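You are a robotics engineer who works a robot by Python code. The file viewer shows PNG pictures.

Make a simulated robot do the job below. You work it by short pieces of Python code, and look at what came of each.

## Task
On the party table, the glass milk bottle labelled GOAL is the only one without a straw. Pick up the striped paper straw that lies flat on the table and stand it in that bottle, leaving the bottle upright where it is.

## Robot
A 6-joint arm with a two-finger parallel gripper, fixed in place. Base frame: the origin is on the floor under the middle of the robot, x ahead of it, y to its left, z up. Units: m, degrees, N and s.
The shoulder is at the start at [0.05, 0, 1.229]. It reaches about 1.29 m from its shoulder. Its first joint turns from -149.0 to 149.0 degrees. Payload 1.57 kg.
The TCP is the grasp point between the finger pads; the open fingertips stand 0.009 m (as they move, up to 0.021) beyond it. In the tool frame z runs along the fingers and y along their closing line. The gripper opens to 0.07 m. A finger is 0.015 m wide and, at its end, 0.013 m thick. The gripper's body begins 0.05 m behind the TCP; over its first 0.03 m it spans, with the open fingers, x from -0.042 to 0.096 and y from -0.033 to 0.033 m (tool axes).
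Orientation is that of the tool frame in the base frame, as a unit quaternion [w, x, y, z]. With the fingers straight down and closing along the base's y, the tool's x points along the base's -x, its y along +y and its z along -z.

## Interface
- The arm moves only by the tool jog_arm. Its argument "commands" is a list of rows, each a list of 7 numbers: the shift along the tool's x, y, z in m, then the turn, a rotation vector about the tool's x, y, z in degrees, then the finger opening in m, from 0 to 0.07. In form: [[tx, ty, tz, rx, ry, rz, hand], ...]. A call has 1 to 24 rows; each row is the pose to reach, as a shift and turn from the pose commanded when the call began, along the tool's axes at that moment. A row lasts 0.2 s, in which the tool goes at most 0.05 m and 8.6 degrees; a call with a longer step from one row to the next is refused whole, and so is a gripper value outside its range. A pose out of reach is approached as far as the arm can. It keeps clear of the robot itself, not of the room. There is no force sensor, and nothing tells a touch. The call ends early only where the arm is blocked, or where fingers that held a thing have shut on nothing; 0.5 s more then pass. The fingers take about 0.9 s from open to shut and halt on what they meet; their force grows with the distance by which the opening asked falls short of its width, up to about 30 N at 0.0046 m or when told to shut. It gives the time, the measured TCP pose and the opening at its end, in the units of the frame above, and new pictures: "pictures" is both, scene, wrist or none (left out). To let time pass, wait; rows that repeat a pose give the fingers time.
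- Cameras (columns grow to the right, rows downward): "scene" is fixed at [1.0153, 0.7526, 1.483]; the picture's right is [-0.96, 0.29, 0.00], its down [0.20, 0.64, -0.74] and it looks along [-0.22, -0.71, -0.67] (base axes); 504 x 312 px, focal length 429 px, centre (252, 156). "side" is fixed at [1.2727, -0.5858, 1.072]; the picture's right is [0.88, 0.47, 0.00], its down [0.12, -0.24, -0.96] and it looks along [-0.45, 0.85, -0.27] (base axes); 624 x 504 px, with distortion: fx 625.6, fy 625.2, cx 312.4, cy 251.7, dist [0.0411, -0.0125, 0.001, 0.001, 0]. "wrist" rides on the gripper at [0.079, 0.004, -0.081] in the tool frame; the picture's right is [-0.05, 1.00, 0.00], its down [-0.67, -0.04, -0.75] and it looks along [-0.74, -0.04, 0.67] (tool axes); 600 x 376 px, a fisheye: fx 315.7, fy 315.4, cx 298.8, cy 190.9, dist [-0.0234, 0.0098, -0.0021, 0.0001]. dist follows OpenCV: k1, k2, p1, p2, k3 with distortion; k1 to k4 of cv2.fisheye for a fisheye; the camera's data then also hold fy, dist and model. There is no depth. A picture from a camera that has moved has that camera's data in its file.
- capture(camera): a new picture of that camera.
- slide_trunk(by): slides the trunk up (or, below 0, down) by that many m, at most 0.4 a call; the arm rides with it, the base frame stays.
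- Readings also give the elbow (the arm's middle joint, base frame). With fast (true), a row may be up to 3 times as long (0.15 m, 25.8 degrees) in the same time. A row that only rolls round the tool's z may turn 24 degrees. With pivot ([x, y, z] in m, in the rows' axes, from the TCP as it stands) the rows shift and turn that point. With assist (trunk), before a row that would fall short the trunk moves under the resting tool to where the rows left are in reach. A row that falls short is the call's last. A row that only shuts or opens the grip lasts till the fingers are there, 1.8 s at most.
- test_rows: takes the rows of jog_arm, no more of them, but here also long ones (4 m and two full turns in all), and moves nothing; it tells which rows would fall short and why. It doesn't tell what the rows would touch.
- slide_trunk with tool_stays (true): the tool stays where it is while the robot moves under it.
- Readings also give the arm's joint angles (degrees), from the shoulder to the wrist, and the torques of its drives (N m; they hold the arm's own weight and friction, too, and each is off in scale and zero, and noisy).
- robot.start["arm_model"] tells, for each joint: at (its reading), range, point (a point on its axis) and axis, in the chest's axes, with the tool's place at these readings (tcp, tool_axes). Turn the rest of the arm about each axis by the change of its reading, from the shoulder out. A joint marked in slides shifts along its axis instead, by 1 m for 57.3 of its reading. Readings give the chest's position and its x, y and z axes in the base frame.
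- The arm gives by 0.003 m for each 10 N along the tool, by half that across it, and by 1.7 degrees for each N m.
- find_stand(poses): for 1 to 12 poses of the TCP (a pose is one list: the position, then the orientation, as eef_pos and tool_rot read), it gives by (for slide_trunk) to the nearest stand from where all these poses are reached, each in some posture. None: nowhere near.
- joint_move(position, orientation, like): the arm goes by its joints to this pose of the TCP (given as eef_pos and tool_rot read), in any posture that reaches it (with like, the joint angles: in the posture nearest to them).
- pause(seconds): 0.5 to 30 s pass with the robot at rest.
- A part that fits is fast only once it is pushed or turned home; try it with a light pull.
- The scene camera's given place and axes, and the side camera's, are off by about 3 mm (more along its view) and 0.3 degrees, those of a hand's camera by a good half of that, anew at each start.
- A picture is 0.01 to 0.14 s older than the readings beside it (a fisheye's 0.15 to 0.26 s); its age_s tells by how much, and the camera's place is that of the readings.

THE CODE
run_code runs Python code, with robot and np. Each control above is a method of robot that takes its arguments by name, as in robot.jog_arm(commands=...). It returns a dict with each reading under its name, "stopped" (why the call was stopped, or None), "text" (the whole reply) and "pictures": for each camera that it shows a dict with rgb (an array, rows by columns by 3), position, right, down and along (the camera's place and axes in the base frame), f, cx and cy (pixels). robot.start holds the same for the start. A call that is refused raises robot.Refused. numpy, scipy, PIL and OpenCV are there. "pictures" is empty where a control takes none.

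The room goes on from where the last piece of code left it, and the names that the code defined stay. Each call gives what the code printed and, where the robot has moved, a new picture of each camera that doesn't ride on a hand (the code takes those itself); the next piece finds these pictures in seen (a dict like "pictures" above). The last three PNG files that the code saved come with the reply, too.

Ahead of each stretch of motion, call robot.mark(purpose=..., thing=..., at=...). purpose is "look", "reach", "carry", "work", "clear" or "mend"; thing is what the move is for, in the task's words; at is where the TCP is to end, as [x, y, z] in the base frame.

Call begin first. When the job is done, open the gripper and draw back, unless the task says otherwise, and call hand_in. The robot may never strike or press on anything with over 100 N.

Request:
begin()

```text
The code runs in /workdir/runs/start0.
clock: 0.0
eef_pos: [0.6255, 0.3933, 1.0425]
tool_rot: [0.0, 0.0, 1.0, 0.0]
opening: 0.0692
joint angles: [-34.3, 0.0, 4.9, 7.5, 0.0, -90.0, 34.4]
joint torques: [-0.08, 0.08, -0.21, -0.01, 0.03, -0.02, -0.01]
elbow: [0.5447, 0.336, 1.2282]
trunk travel left (down, up): [-0.724, 0.246]
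chest position: [0.0012, 0.0007, 1.2294]
chest axes: [[1.0, -0.0002, -0.0001], [0.0002, 1.0, -0.0001], [0.0001, 0.0001, 1.0]]
at 0 s; pictures: scene, side
```

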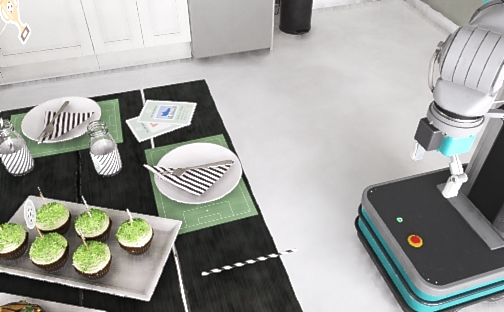

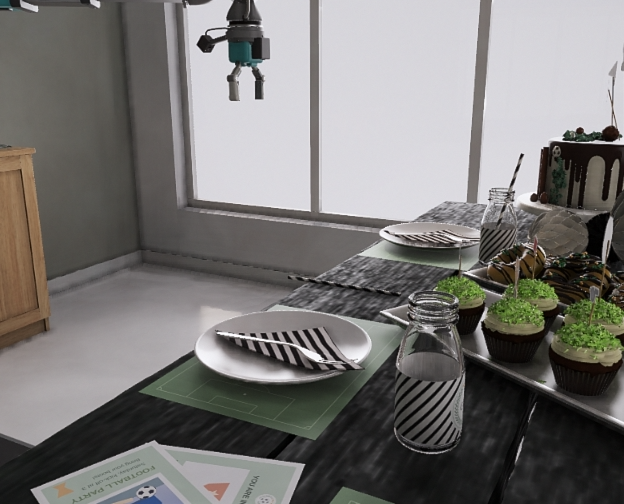

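```python
from PIL import Image
import json
print({k:(v if k not in('pictures',) else list(v)) for k,v in robot.start.items()})
def save(p,name,box=None,s=3):
    im=Image.fromarray(p['rgb'] if isinstance(p,dict) else p)
    if box: im=im.crop(box)
    im=im.resize((im.width*s,im.height*s),Image.LANCZOS); im.save(name)
P={}
for c in ['scene','side','wrist']:
    r=robot.capture(camera=c); P[c]=r['pictures'][c]
    print(c,{k:v for k,v in P[c].items() if k!='rgb'})
    save(P[c],c+'.png',s=3 if c!='side' else 2)
```

```text
{'stopped': None, 'text': 'clock: 0.0\neef_pos: [0.6255, 0.3933, 1.0425]\ntool_rot: [0.0, 0.0, 1.0, 0.0]\nopening: 0.0692\njoint angles: [-34.3, 0.0, 4.9, 7.5, 0.0, -90.0, 34.4]\njoint torques: [-0.08, 0.08, -0.21, -0.01, 0.03, -0.02, -0.01]\nelbow: [0.5447, 0.336, 1.2282]\ntrunk travel left (down, up): [-0.724, 0.246]\nchest position: [0.0012, 0.0007, 1.2294]\nchest axes: [[1.0, -0.0002, -0.0001], [0.0002, 1.0, -0.0001], [0.0001, 0.0001, 1.0]]', 'clock': 0.0, 'eef_pos': [0.6255, 0.3933, 1.0425], 'tool_rot': [0.0, 0.0, 1.0, 0.0], 'opening': 0.0692, 'joint angles': [-34.3, 0.0, 4.9, 7.5, 0.0, -90.0, 34.4], 'joint torques': [-0.08, 0.08, -0.21, -0.01, 0.03, -0.02, -0.01], 'elbow': [0.5447, 0.336, 1.2282], 'trunk travel left (down, up)': [-0.724, 0.246], 'chest position': [0.0012, 0.0007, 1.2294], 'chest axes': [[1.0, -0.0002, -0.0001], [0.0002, 1.0, -0.0001], [0.0001, 0.0001, 1.0]], 'pictures': ['scene', 'wrist', 'side'], 'arm_model': {'at': [-34.35, 0.0, 4.93, 7.47, -0.02, -89.95, 34.37], 'range': [[-147.0, 147.0], [0.0, 0.0], [0.0, 18.0], [0.0, 18.0], [-164.0, 164.0], [-115.0, 115.0], [-172.0, 172.0]], 'point': [[0.0499, -0.0001, -0.1098], [0.0499, -0.0001, 0.0002], [0.4182, 0.2516, 0.0002], [0.5423, 0.3364, 0.0002], [0.5423, 0.3364, 0.0002], [0.6249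, 0.3928, 0.0002], [0.625, 0.3929, -0.0648]], 'axis': [[0.0001, 0.0001, -1.0], [0.0, 0.0, 0.0], [0.8257, 0.5642, 0.0001], [0.8257, 0.5642, 0.0001], [0.8257, 0.5642, 0.0001], [0.5642, -0.8256, 0.0003], [0.0009, 0.0003, -1.0]], 'slides': [False, False, True, True, False, False, False], 'tcp': [0.6251, 0.3929, -0.1859], 'tool_axes': [[-1.0, 0.0004, -0.0009], [0.0004, 1.0, 0.0003], [0.0009, 0.0003, -1.0]]}}
scene {'position': array([1.0153, 0.7526, 1.483 ]), 'right': array([-0.9557,  0.2943,  0.    ]), 'down': array([ 0.1972,  0.6403, -0.7424]), 'along': array([-0.2185, -0.7095, -0.67  ]), 'f': 428.6, 'cx': 252.0, 'cy': 156.0, 'age_s': 0.029}
side {'position': array([ 1.2727, -0.5858,  1.072 ]), 'right': array([0.8847, 0.4662, 0.    ]), 'down': array([ 0.1243, -0.2359, -0.9638]), 'along': array([-0.4493,  0.8527, -0.2667]), 'f': 625.6, 'cx': 312.4, 'cy': 251.7, 'fy': 625.2, 'dist': array([ 0.0411, -0.0125,  0.001 ,  0.001 ,  0.    ]), 'model': 'radial', 'age_s': 0.028}
wrist {'position': array([0.5474, 0.3979, 1.1231]), 'right': array([0.0548, 0.9984, 0.0011]), 'down': array([ 0.6652, -0.0373,  0.7457]), 'along': array([ 0.7446, -0.0402, -0.6662]), 'f': 315.7, 'cx': 298.8, 'cy': 190.9, 'fy': 315.4, 'dist': array([-0.0234,  0.0098, -0.0021,  0.0001]), 'model': 'fisheye', 'age_s': 0.17}
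at 0 s; pictures: scene.png, side.png, wrist.png
```

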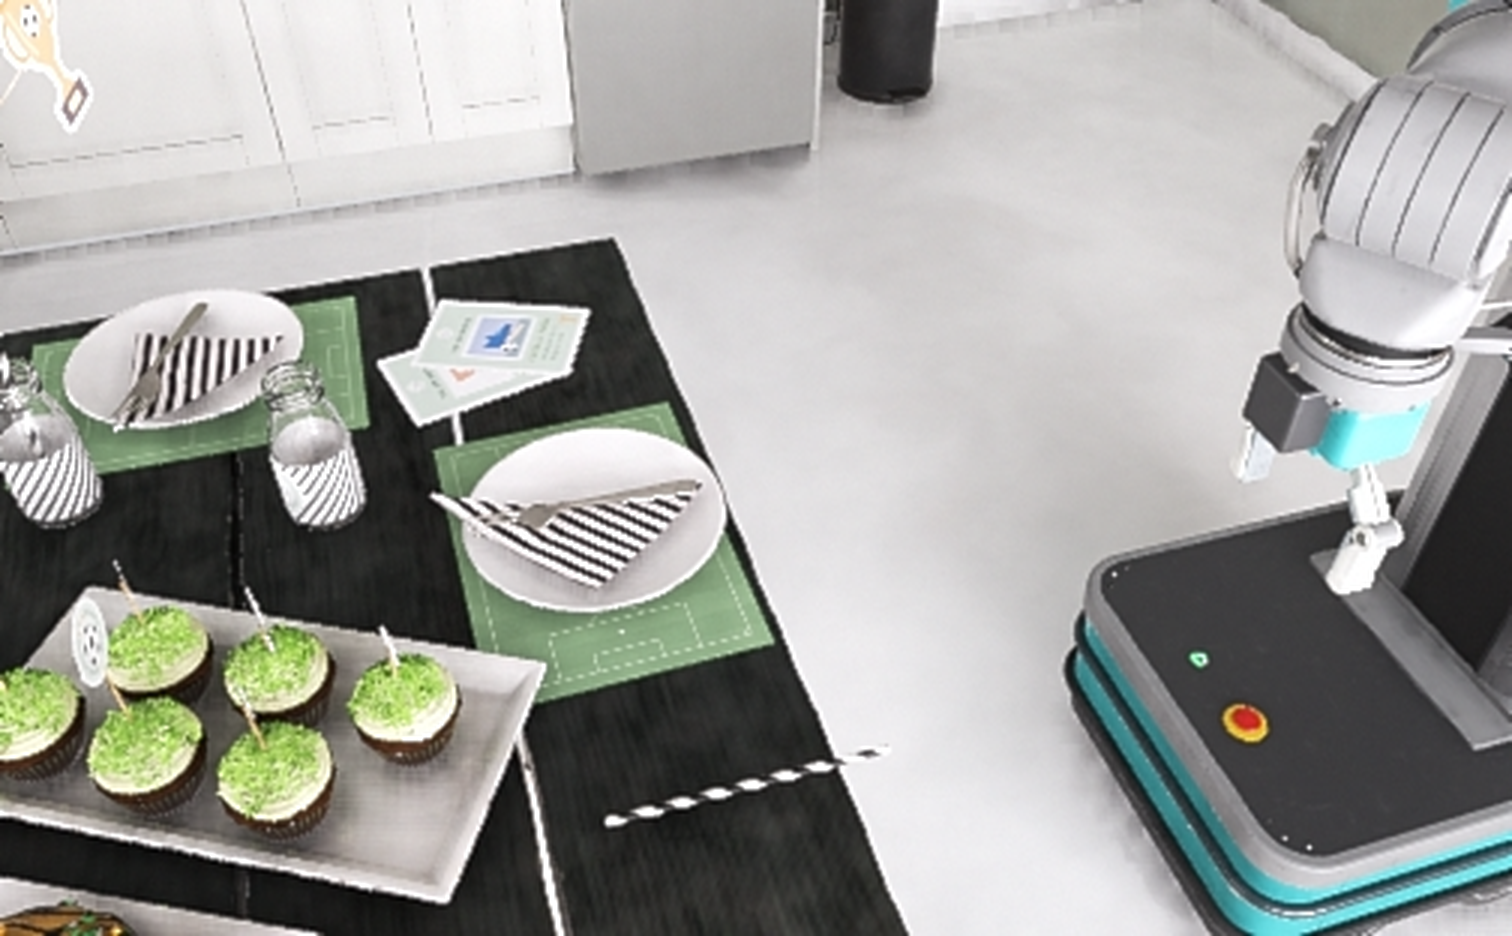

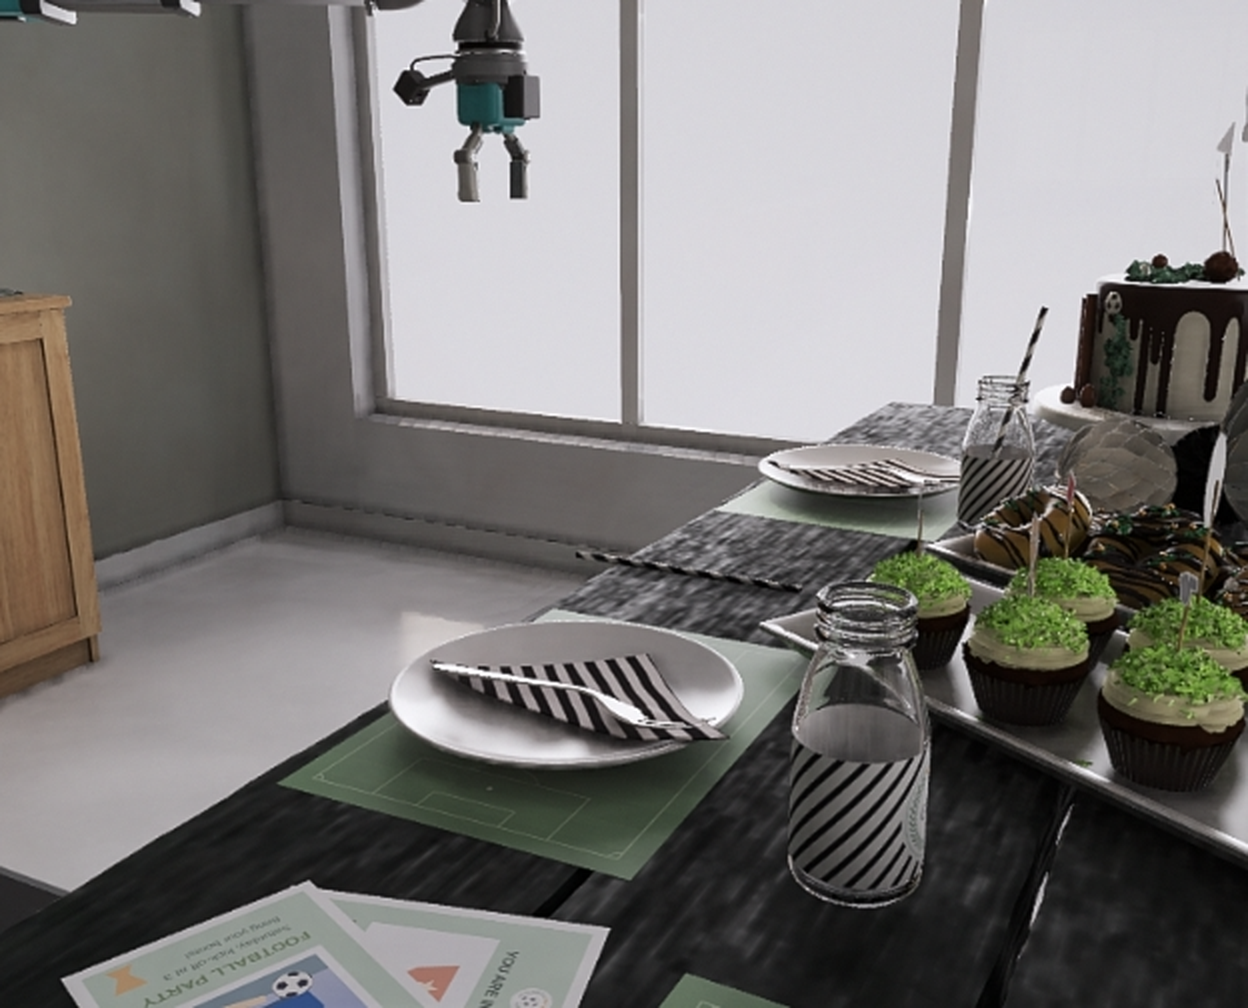

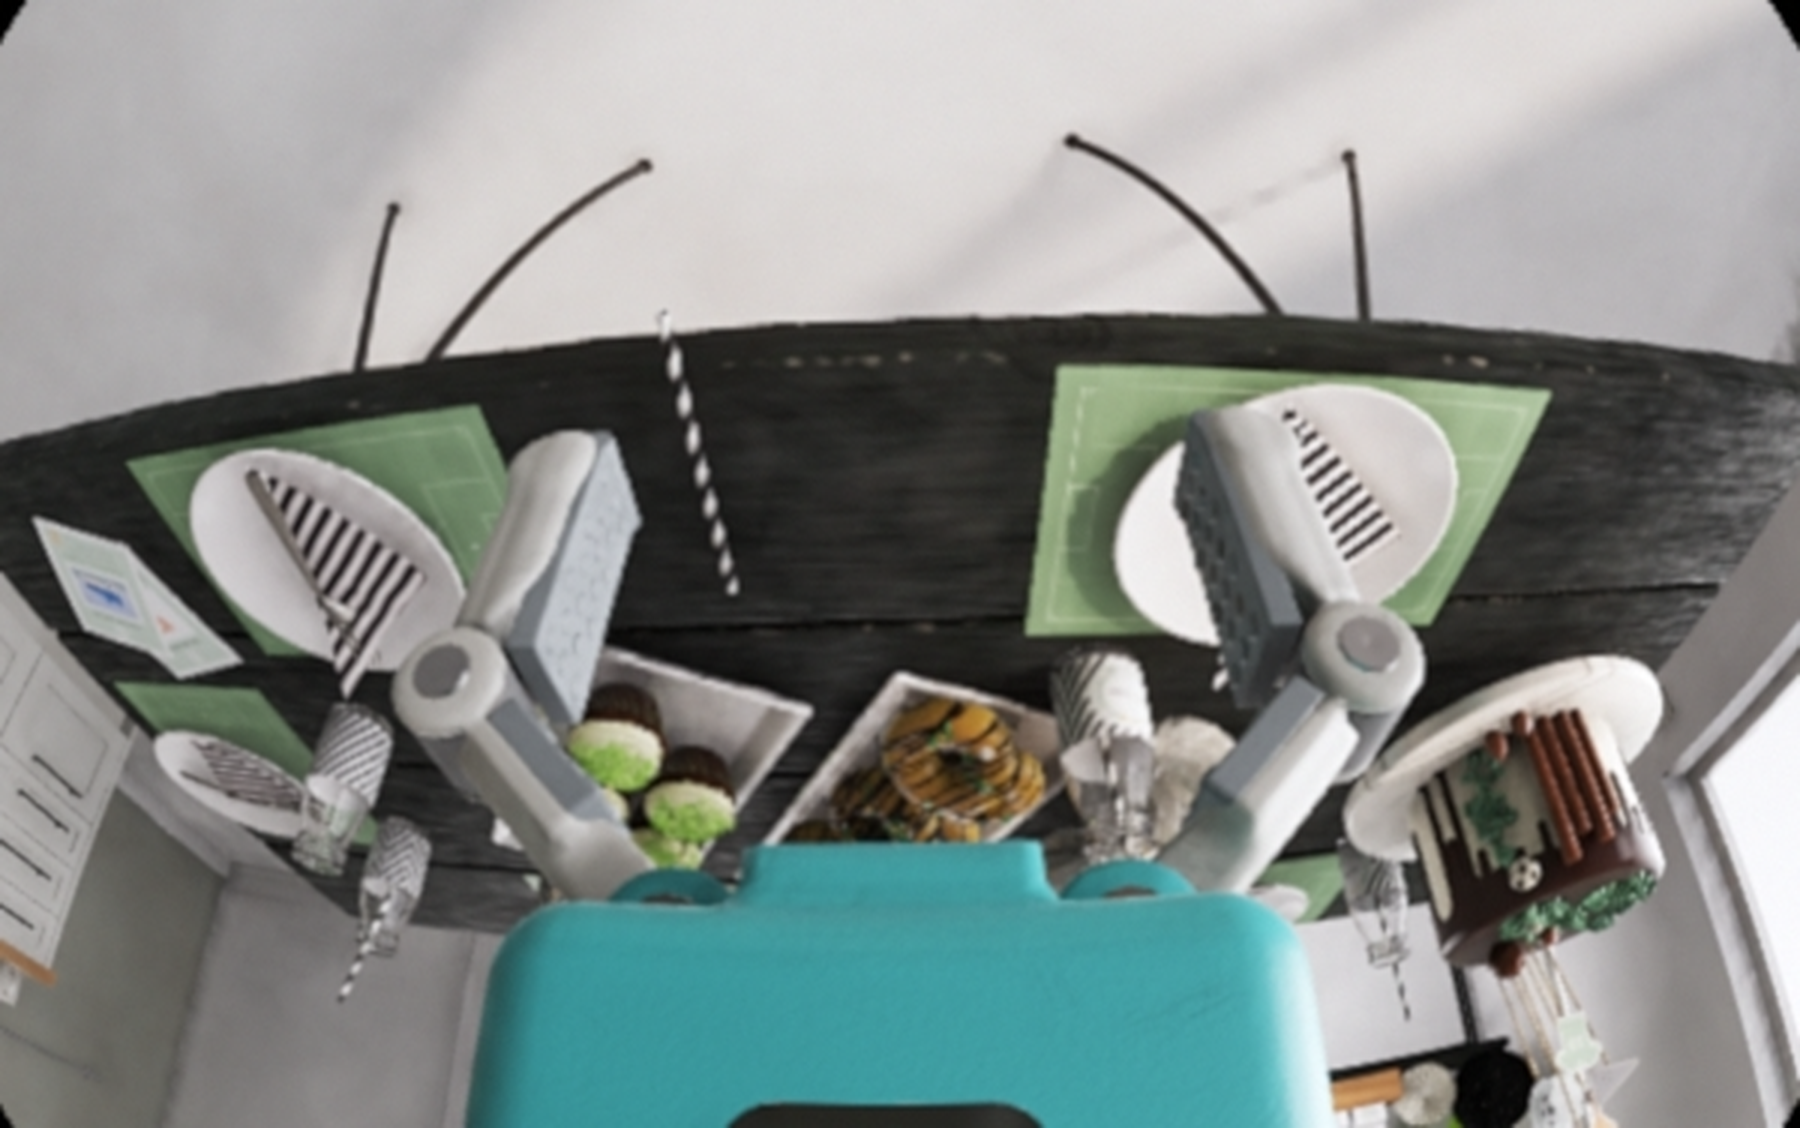

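```python
import cv2
from scipy.spatial.transform import Rotation as Rot
def Kof(p): return np.array([[p['f'],0,p['cx']],[0,p.get('fy',p['f']),p['cy']],[0,0,1.]])
def ray(p,u,v):
    pt=np.array([[[u,v]]],float); m=p.get('model')
    if m=='fisheye': n=cv2.fisheye.undistortPoints(pt,Kof(p),np.array(p['dist']))[0,0]
    elif m: n=cv2.undistortPoints(pt,Kof(p),np.array(p['dist']))[0,0]
    else: n=np.array([(u-p['cx'])/p['f'],(v-p['cy'])/p['f']])
    d=n[0]*p['right']+n[1]*p['down']+p['along']; return np.array(p['position']),d/np.linalg.norm(d)
def proj(p,X):
    X=np.atleast_2d(X).astype(float)-p['position']; C=np.stack([X@p['right'],X@p['down'],X@p['along']],1); m=p.get('model')
    if m=='fisheye': return cv2.fisheye.projectPoints(C[None],np.zeros(3),np.zeros(3),Kof(p),np.array(p['dist']))[0][0]
    return cv2.projectPoints(C,np.zeros(3),np.zeros(3),Kof(p),np.array(p.get('dist',np.zeros(5))))[0][:,0]
def tri(rs):
    A=np.zeros((3,3));b=np.zeros(3)
    for o,d in rs:
        M=np.eye(3)-np.outer(d,d);A+=M;b+=M@o
    X=np.linalg.solve(A,b); return X,[round(float(np.linalg.norm(np.cross(X-o,d))),4) for o,d in rs]
def onz(p,u,v,z):
    o,d=ray(p,u,v); return o+d*(z-o[2])/d[2]
from PIL import ImageDraw
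def crop(p,box,s=8,pts=None,grid=10):
    im=Image.fromarray(p['rgb']).crop(box); im=im.resize((im.width*s,im.height*s),Image.BICUBIC)
    d=ImageDraw.Draw(im)
    for u in range(box[0],box[2]):
        if u%grid==0: x=(u-box[0]+.5)*s; d.line([x,0,x,8],fill='red'); d.text((x+2,8),str(u),fill='red')
    for v in range(box[1],box[3]):
        if v%grid==0: y=(v-box[1]+.5)*s; d.line([0,y,8,y],fill='red'); d.text((10,y-5),str(v),fill='red')
    if pts is not None:
        for u,v in pts:
            x=(u-box[0]+.5)*s;y=(v-box[1]+.5)*s; d.ellipse([x-2,y-2,x+2,y+2],fill='red')
    return im
def stack(ims,name,horiz=False):
    if horiz:
        o=Image.new('RGB',(sum(i.width for i in ims),max(i.height for i in ims)));x=0
        for i in ims:o.paste(i,(x,0));x+=i.width
    else:
        o=Image.new('RGB',(max(i.width for i in ims),sum(i.height for i in ims)));x=0
        for i in ims:o.paste(i,(0,x));x+=i.height
    o.save(name)
def avg(c,n=6):
    ps=[robot.capture(camera=c)['pictures'][c] for i in range(n)]
    p=dict(ps[-1]); p['rgb']=np.mean([q['rgb'] for q in ps],0).round().astype(np.uint8); return p
P={c:avg(c) for c in ['scene','side','wrist']}
stack([crop(P['scene'],(190,235,310,285),10),crop(P['side'],(280,260,410,305),10)],'a.png')
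stack([crop(P['scene'],(75,110,135,185),10),crop(P['side'],(385,280,475,460),5)],'b.png',True)
stack([crop(P['wrist'],(200,95,270,210),8),crop(P['wrist'],(85,225,155,340),8)],'c.png',True)
```

```text
at 0 s; pictures: a.png, b.png, c.png
```

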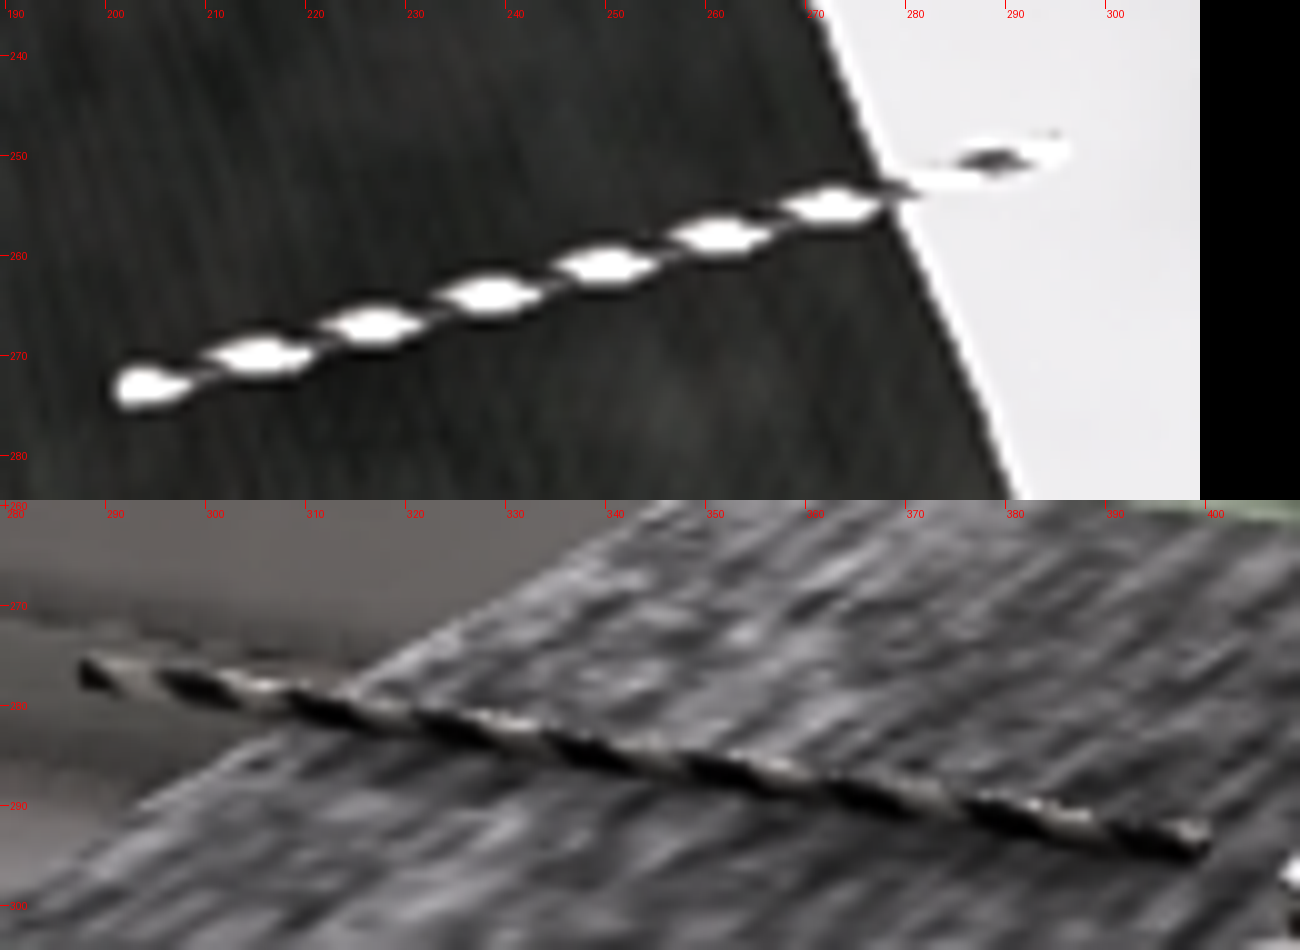

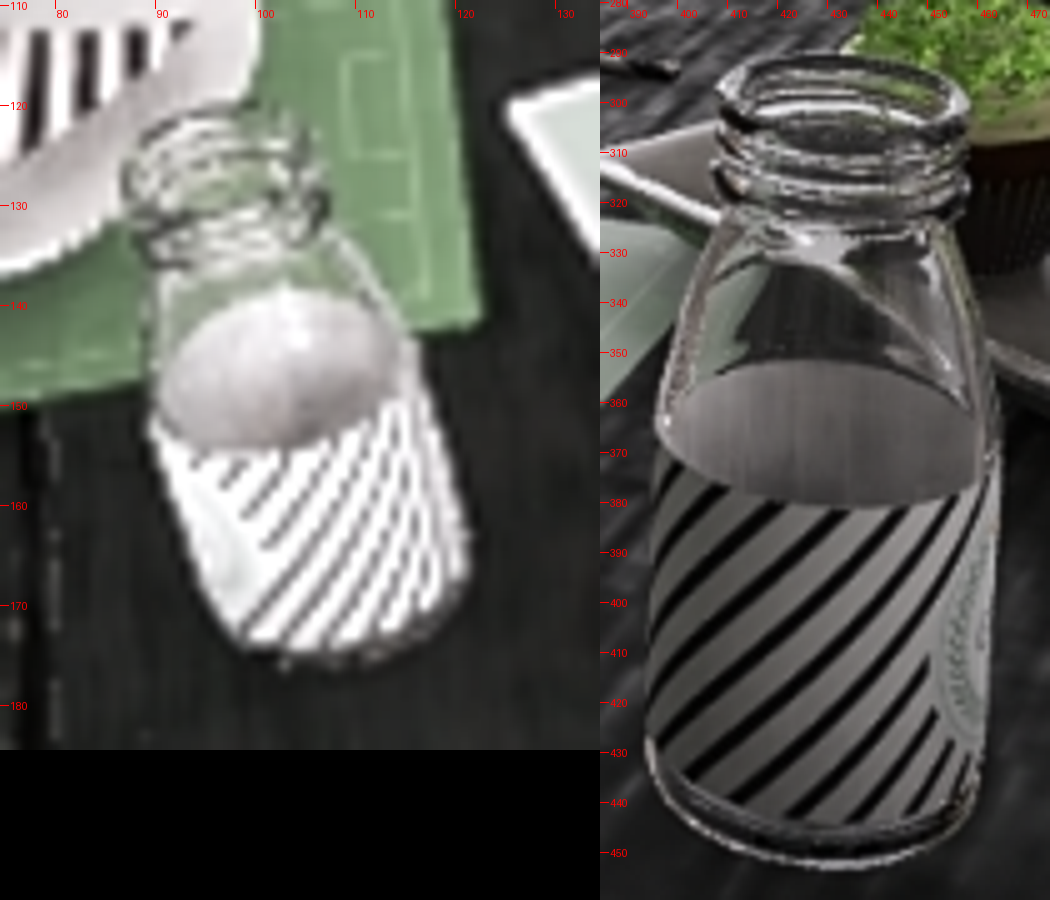

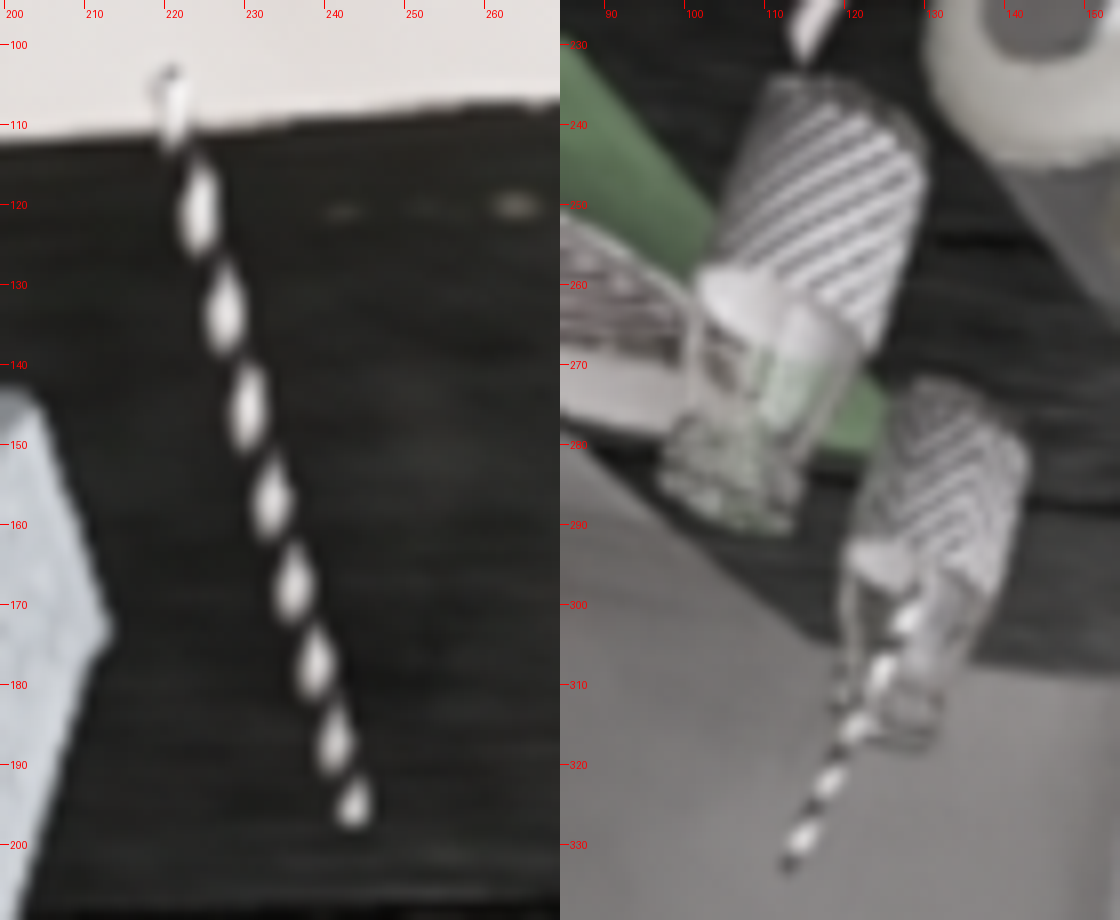

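```python
S,D,W=P['scene'],P['side'],P['wrist']
obs={
'A':[(S,296,249.3),(D,287.7,276.7),(W,220.2,103)],
'B':[(S,201.2,273.5),(D,400,293.8),(W,244,198)],
'mouth':[(S,96.2,125.5),(D,433.2,299),(W,105,287)],
'mat1':[(S,667/3-.5,402/3-.5),(D,278/2-.5,783/2-.5),(W,127/3-.5,462/3-.5)],
'mat2':[(S,433/3-.5,449/3-.5),(D,632/2-.5,879/2-.5)],
'mat3':[(S,774/3-.5,644/3-.5),(D,553/2-.5,609/2-.5),(W,478/3-.5,404/3-.5)],
'tray':[(S,546/3-.5,662/3-.5),(D,760/2-.5,624/2-.5)],
'napk':[(S,431/3-.5,494/3-.5),(D,728/2-.5,738/2-.5),(W,115,232.5)],
'mat2b':[(S,368/3-.5,427/3-.5),(D,688/2-.5,974/2-.5),(W,258/3-.5,689/3-.5)],
'card':[(S,419/3-.5,426/3-.5),(D,610/2-.5,928/2-.5),(W,242/3-.5,663/3-.5)],
}
X={}
for k,o in obs.items():
    X[k],e=tri([ray(*a) for a in o]); print(k,X[k].round(4),e, tri([ray(*a) for a in o[:2]])[0].round(4))
print(np.linalg.norm(X['A']-X['B']))
```

```text
A [0.7727 0.2764 0.7517] [0.0021, 0.0015, 0.001] [0.7731 0.277  0.7521]
B [0.9713 0.2765 0.755 ] [0.0022, 0.0018, 0.0012] [0.9709 0.2775 0.7545]
mouth [ 1.1255 -0.0834  0.8856] [0.0015, 0.0019, 0.0024] [ 1.1259 -0.0807  0.8866]
mat1 [ 0.8256 -0.1361  0.749 ] [0.0017, 0.0011, 0.0019] [ 0.8268 -0.1358  0.7498]
mat2 [ 1.0367 -0.131   0.7507] [0.0004, 0.0004] [ 1.0367 -0.131   0.7507]
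mat3 [0.8189 0.1613 0.7488] [0.0023, 0.0015, 0.0012] [0.8194 0.1622 0.7491]
tray [0.9863 0.15   0.7721] [0.0001, 0.0001] [0.9863 0.15   0.7721]
napk [ 1.0436 -0.0387  0.7832] [0.0011, 0.0005, 0.0012] [ 1.0437 -0.0375  0.783 ]
mat2b [ 1.087  -0.1812  0.7482] [0.0017, 0.0017, 0.0028] [ 1.0881 -0.1798  0.7492]
card [ 1.0446 -0.1689  0.7498] [0.0016, 0.0008, 0.0019] [ 1.0449 -0.1674  0.7495]
0.19863766269911484
at 0 s; pictures: none, as the robot has not moved
```

```python
def q2R(q): return Rot.from_quat([q[1],q[2],q[3],q[0]])
def R2q(R): x,y,z,w=R.as_quat(); return [float(w),float(x),float(y),float(z)]
R0=q2R(robot.start['tool_rot']); p0=np.array(robot.start['eef_pos'])
def row(pc,Rc,p,R,g): return [*map(float,Rc.inv().apply(np.array(p)-pc)),*map(float,(Rc.inv()*R).as_rotvec(degrees=True)),float(g)]
def Rtilt(el,yaw=0): # el: degrees below horizontal
    return Rot.from_euler('z',yaw,degrees=True)*Rot.from_euler('y',-(90-el),degrees=True)*R0
for dz in [0.02,0.05,0.1,0.28]:
    print(dz,robot.test_rows(commands=[[0,0,dz,0,0,0,0.069]])['text'])
for el in [0,20,45]:
    R=Rtilt(el); print(el,R.as_matrix().round(2)[:,2])
    print(robot.test_rows(commands=[row(p0,R0,[0.78,0.2765,0.76],R,0.03)])['text'])
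    print(robot.find_stand(poses=[[0.78,0.2765,0.76,*R2q(R)]])['text'])
    R=Rtilt(el+90)
    print(robot.find_stand(poses=[[1.1255,-0.082,1.1,*R2q(R)]])['text'])
    print(robot.find_stand(poses=[[1.1255,-0.082,1.1,*R2q(R)],[1.1255,-0.082,0.95,*R2q(R)]])['text'])
for u,v in [(270.5,235),(291,284),(614/3-.5,238/3-.5)]: print(onz(S,u,v,0.7495))
for u,v in [(345,260),(294,289)]: print(onz(D,u,v,0.7495))
```

```text
0.02 would fall short: row 1 (row 1: the arm can't take that pose from this posture; short by 0.02 m and 0.0 degrees; no clear posture reaches the last pose from here; with assist the robot looks for a place from which the rows are in reach)
0.05 would fall short: row 1 (row 1: the arm can't take that pose from this posture; short by 0.049 m and 0.0 degrees; the last pose is in reach with the trunk moved by -0.05 m; with assist the robot looks for a place from which the rows are in reach)
0.1 would fall short: row 1 (row 1: the arm can't take that pose from this posture; short by 0.099 m and 0.0 degrees; the last pose is in reach with the trunk moved by -0.1 m; with assist the robot looks for a place from which the rows are in reach)
0.28 would fall short: row 1 (row 1: the arm can't take that pose from this posture; short by 0.279 m and 0.0 degrees; no clear posture reaches the last pose from here; with assist the robot looks for a place from which the rows are in reach)
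0 [ 1.  0. -0.]
would fall short: row 1 (row 1: the arm can't take that pose from this posture; short by 0.342 m and 90.0 degrees; no clear posture reaches the last pose from here; with assist the robot looks for a place from which the rows are in reach)
by: None
by: None
by: None
20 [ 0.94  0.   -0.34]
would fall short: row 1 (row 1: the arm can't take that pose from this posture; short by 0.342 m and 70.0 degrees; no clear posture reaches the last pose from here; with assist the robot looks for a place from which the rows are in reach)
by: None
by: None
by: None
45 [ 0.71  0.   -0.71]
would fall short: row 1 (row 1: the arm can't take that pose from this posture; short by 0.341 m and 45.0 degrees; no clear posture reaches the last pose from here; with assist the robot looks for a place from which the rows are in reach)
by: None
by: None
by: None
[0.81220336 0.22643332 0.7495    ]
[0.81247864 0.3483084  0.7495    ]
[ 0.81378902 -0.42030222  0.7495    ]
[0.80934022 0.42253434 0.7495    ]
[0.80722445 0.23483732 0.7495    ]
at 0 s; pictures: scene, side
```

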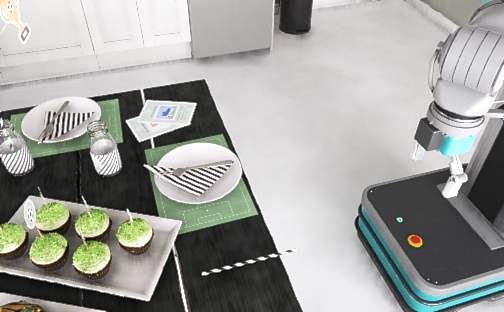

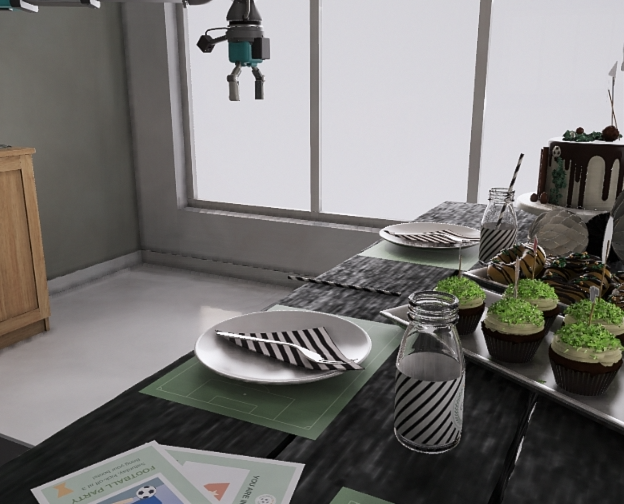

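```python
o,d=ray(S,24,33)
ts=np.arange(0.1,2.6,0.1); L=np.array([o+d*t for t in ts]); print(np.c_[ts,L].round(2))
crop(S,(0,0,100,130),8).save('a.png')
ok=[(l-W['position'])@W['along']>0.02 for l in L]
crop(W,(0,150,600,376),3,proj(W,L[ok]),50).save('b.png')
ok=[(l-D['position'])@D['along']>0.02 for l in L]
print(proj(D,L[ok]).round())
crop(D,(400,0,624,330),4,proj(D,L[ok]),50).save('c.png')
```

```text
[[ 0.1   1.04  0.66  1.44]
 [ 0.2   1.06  0.57  1.4 ]
 [ 0.3   1.08  0.48  1.37]
 [ 0.4   1.1   0.39  1.33]
 [ 0.5   1.12  0.3   1.29]
 [ 0.6   1.14  0.21  1.25]
 [ 0.7   1.16  0.12  1.21]
 [ 0.8   1.18  0.03  1.17]
 [ 0.9   1.2  -0.06  1.13]
 [ 1.    1.21 -0.15  1.09]
 [ 1.1   1.23 -0.24  1.05]
 [ 1.2   1.25 -0.33  1.01]
 [ 1.3   1.27 -0.42  0.97]
 [ 1.4   1.29 -0.51  0.94]
 [ 1.5   1.31 -0.6   0.9 ]
 [ 1.6   1.33 -0.68  0.86]
 [ 1.7   1.35 -0.77  0.82]
 [ 1.8   1.37 -0.86  0.78]
 [ 1.9   1.39 -0.95  0.74]
 [ 2.    1.41 -1.04  0.7 ]
 [ 2.1   1.43 -1.13  0.66]
 [ 2.2   1.45 -1.22  0.62]
 [ 2.3   1.47 -1.31  0.58]
 [ 2.4   1.49 -1.4   0.54]
 [ 2.5   1.51 -1.49  0.51]]
[[ 5.34000e+02 -1.53000e+02]
 [ 5.35000e+02 -1.44000e+02]
 [ 5.36000e+02 -1.34000e+02]
 [ 5.37000e+02 -1.22000e+02]
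 [ 5.39000e+02 -1.08000e+02]
 [ 5.41000e+02 -9.00000e+01]
 [ 5.44000e+02 -6.90000e+01]
 [ 5.48000e+02 -4.10000e+01]
 [ 5.52000e+02 -5.00000e+00]
 [ 5.58000e+02  4.40000e+01]
 [ 5.68000e+02  1.17000e+02]
 [ 5.84000e+02  2.33000e+02]
 [ 6.16000e+02  4.53000e+02]
 [ 7.03000e+02  1.03800e+03]
 [-7.88280e+04 -4.24308e+05]]
at 0 s; pictures: a.png, b.png, c.png
```

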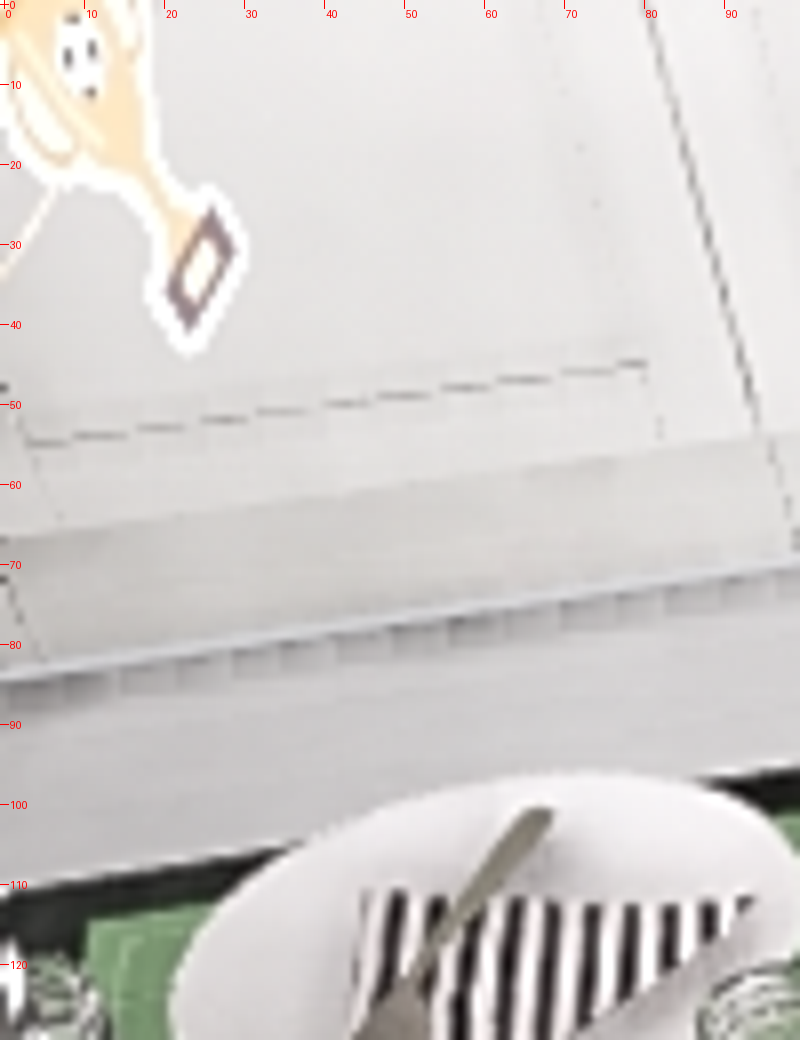

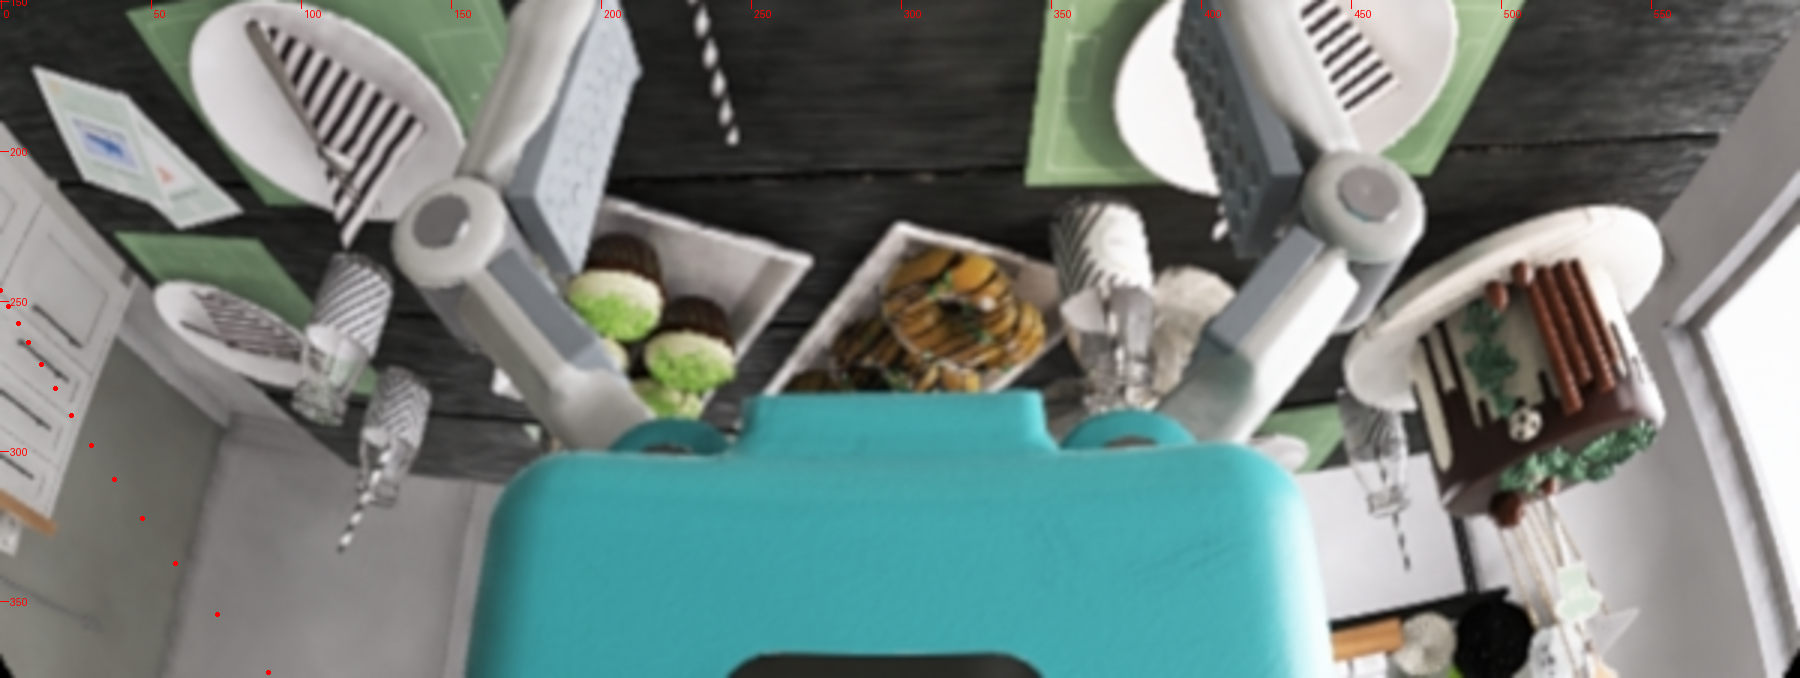

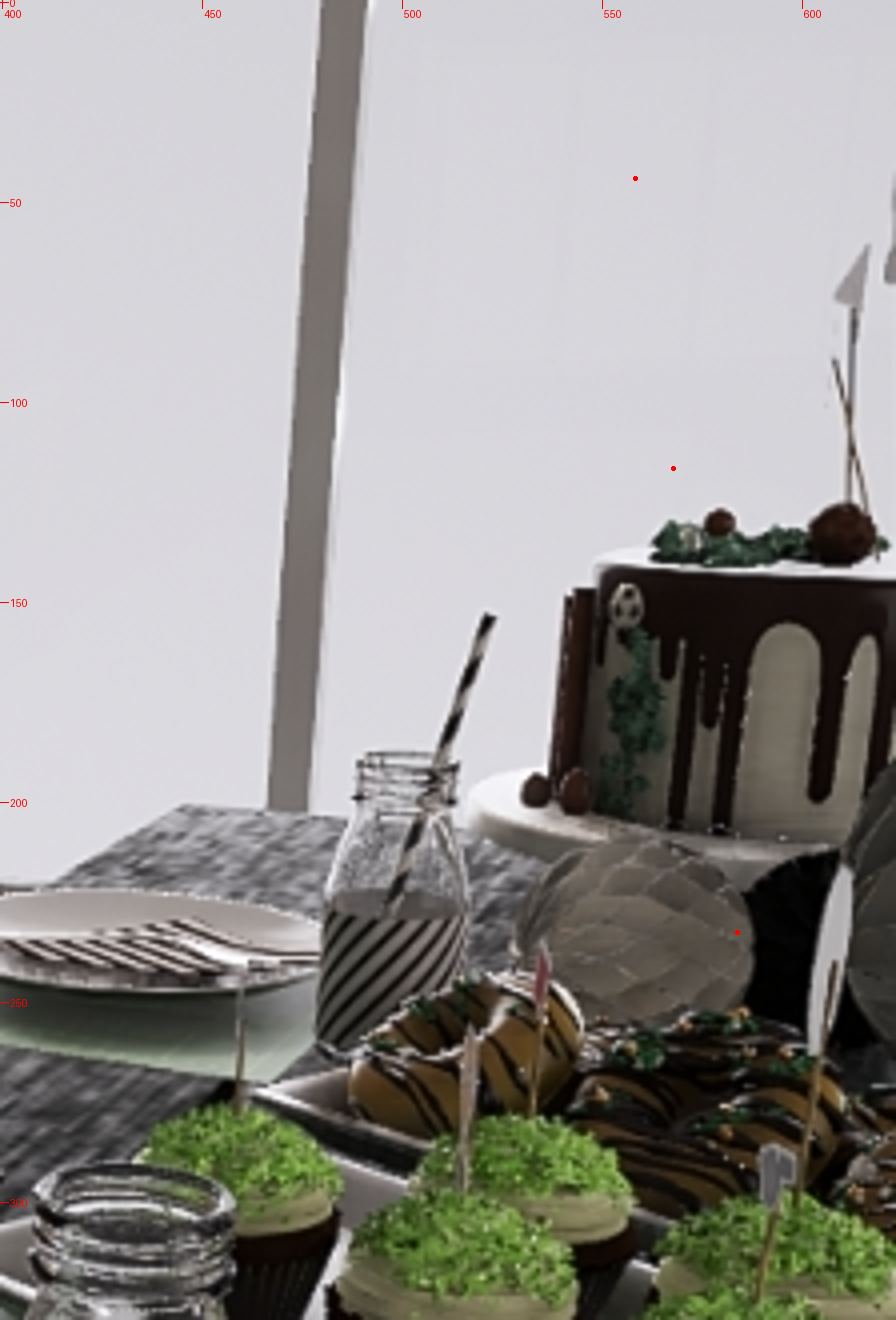

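```python
Lw=0.186
def wc(p,R): return np.array(p)-R.apply([0,0,Lw])
def ik(w,R):
    a=np.arctan2(w[1],w[0]-0.05); r=np.hypot(w[1],w[0]-0.05)
    M=(Rot.from_euler('z',-a)*R); z=M.apply([0,0,1])
    j6=-np.arccos(z[0]); j5=np.arctan2(z[1],-z[2])
    B=Rot.from_euler('x',j5)*Rot.from_euler('y',-(j6+np.pi/2))*R0
    j7=(B.inv()*M).as_rotvec()[2]
    return np.array([-np.degrees(a),r,np.degrees(j5),np.degrees(j6),np.degrees(j7)])
def fk(q,z):
    a=-np.radians(q[0]); w=np.array([0.05+q[1]*np.cos(a),q[1]*np.sin(a),z])
    R=Rot.from_euler('z',a)*Rot.from_euler('x',q[2],degrees=True)*Rot.from_euler('y',-(q[3]+90),degrees=True)*R0*Rot.from_euler('z',q[4],degrees=True)
    return w+R.apply([0,0,Lw]),R
def ease(n,k=2):
    v=np.array([min(1,(i+1)/(k+1),(n-i)/(k+1)) for i in range(n)]); return np.cumsum(v)/v.sum()
def path(pc,Rc,xy,R1,g0,g1,n,k=2):
    w0=wc(pc,Rc); w1=wc([xy[0],xy[1],0],R1); w1[2]=w0[2]
    rv=(Rc.inv()*R1).as_rotvec(); out=[];poses=[]
    for s in ease(n,k):
        R=Rc*Rot.from_rotvec(rv*s); p=w0+(w1-w0)*s+R.apply([0,0,Lw])
        out.append(row(pc,Rc,p,R,g0+(g1-g0)*s)); poses.append((p,R))
    return out,poses
print(ik(wc(p0,R0),R0))
EL=40; Rg=Rtilt(EL)
rows,poses=path(p0,R0,[0.780,0.2765],Rg,0.069,0.035,8)
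for p,R in poses: print(p.round(4),ik(wc(p,R),R).round(2))
print(robot.test_rows(commands=rows)['text'])
```

```text
[-34.34892513   0.69705462   0.         -90.          34.34892513]
[0.6352 0.3868 1.0427] [-33.88   0.69  -1.55 -87.69  33.91]
[0.6545 0.3738 1.0445] [-32.92   0.69  -4.55 -83.01  33.19]
[0.6829 0.3544 1.0503] [-31.45   0.68  -8.88 -75.84  32.55]
[0.7101 0.3349 1.0599] [-29.94   0.67 -13.1  -68.52  32.43]
[0.7357 0.3154 1.0731] [-28.39   0.66 -17.37 -61.09  32.9 ]
[0.7592 0.296  1.0896] [-26.82   0.66 -21.87 -53.61  34.08]
[0.7734 0.283  1.1022] [-25.74   0.65 -25.15 -48.61  35.38]
[0.78   0.2765 1.1089] [-25.2    0.65 -26.91 -46.12  36.21]
every row is in reach
at 0 s; pictures: scene, side
```

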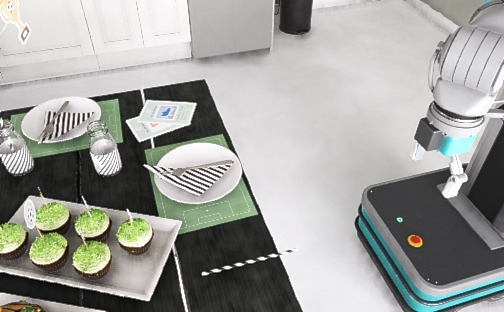

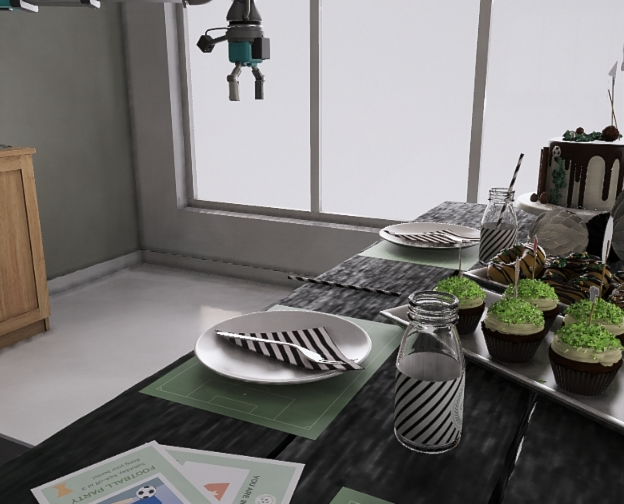

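```python
robot.mark(purpose="reach",thing="striped paper straw",at=[0.780,0.2765,0.757])
r=robot.jog_arm(commands=rows); print(r['text'])
P1={c:avg(c,3) for c in ['scene','side','wrist']}
Image.fromarray(P1['wrist']['rgb']).rotate(180).resize((1800,1128),Image.LANCZOS).save('a.png')
```

```text
clock: 2.2
eef_pos: [0.7787, 0.2752, 1.1111]
tool_rot: [0.424, -0.001, 0.906, 0.003]
opening: 0.0352
joint angles: [-25.1, 0.0, 3.6, 6.0, -26.6, -45.9, 36.0]
joint torques: [-0.51, 0.07, -0.31, -0.22, -0.51, 0.84, 0.04]
elbow: [0.5458, 0.2325, 1.2286]
joints allow a turn about the tool's z of: [130.0, -210.0]
trunk travel left (down, up): [-0.724, 0.246]
chest position: [0.0012, 0.0007, 1.2299]
chest axes: [[1.0, -0.0002, -0.0001], [0.0002, 1.0, -0.0001], [0.0001, 0.0001, 1.0]]
at 2 s; pictures: scene, side, a.png
```

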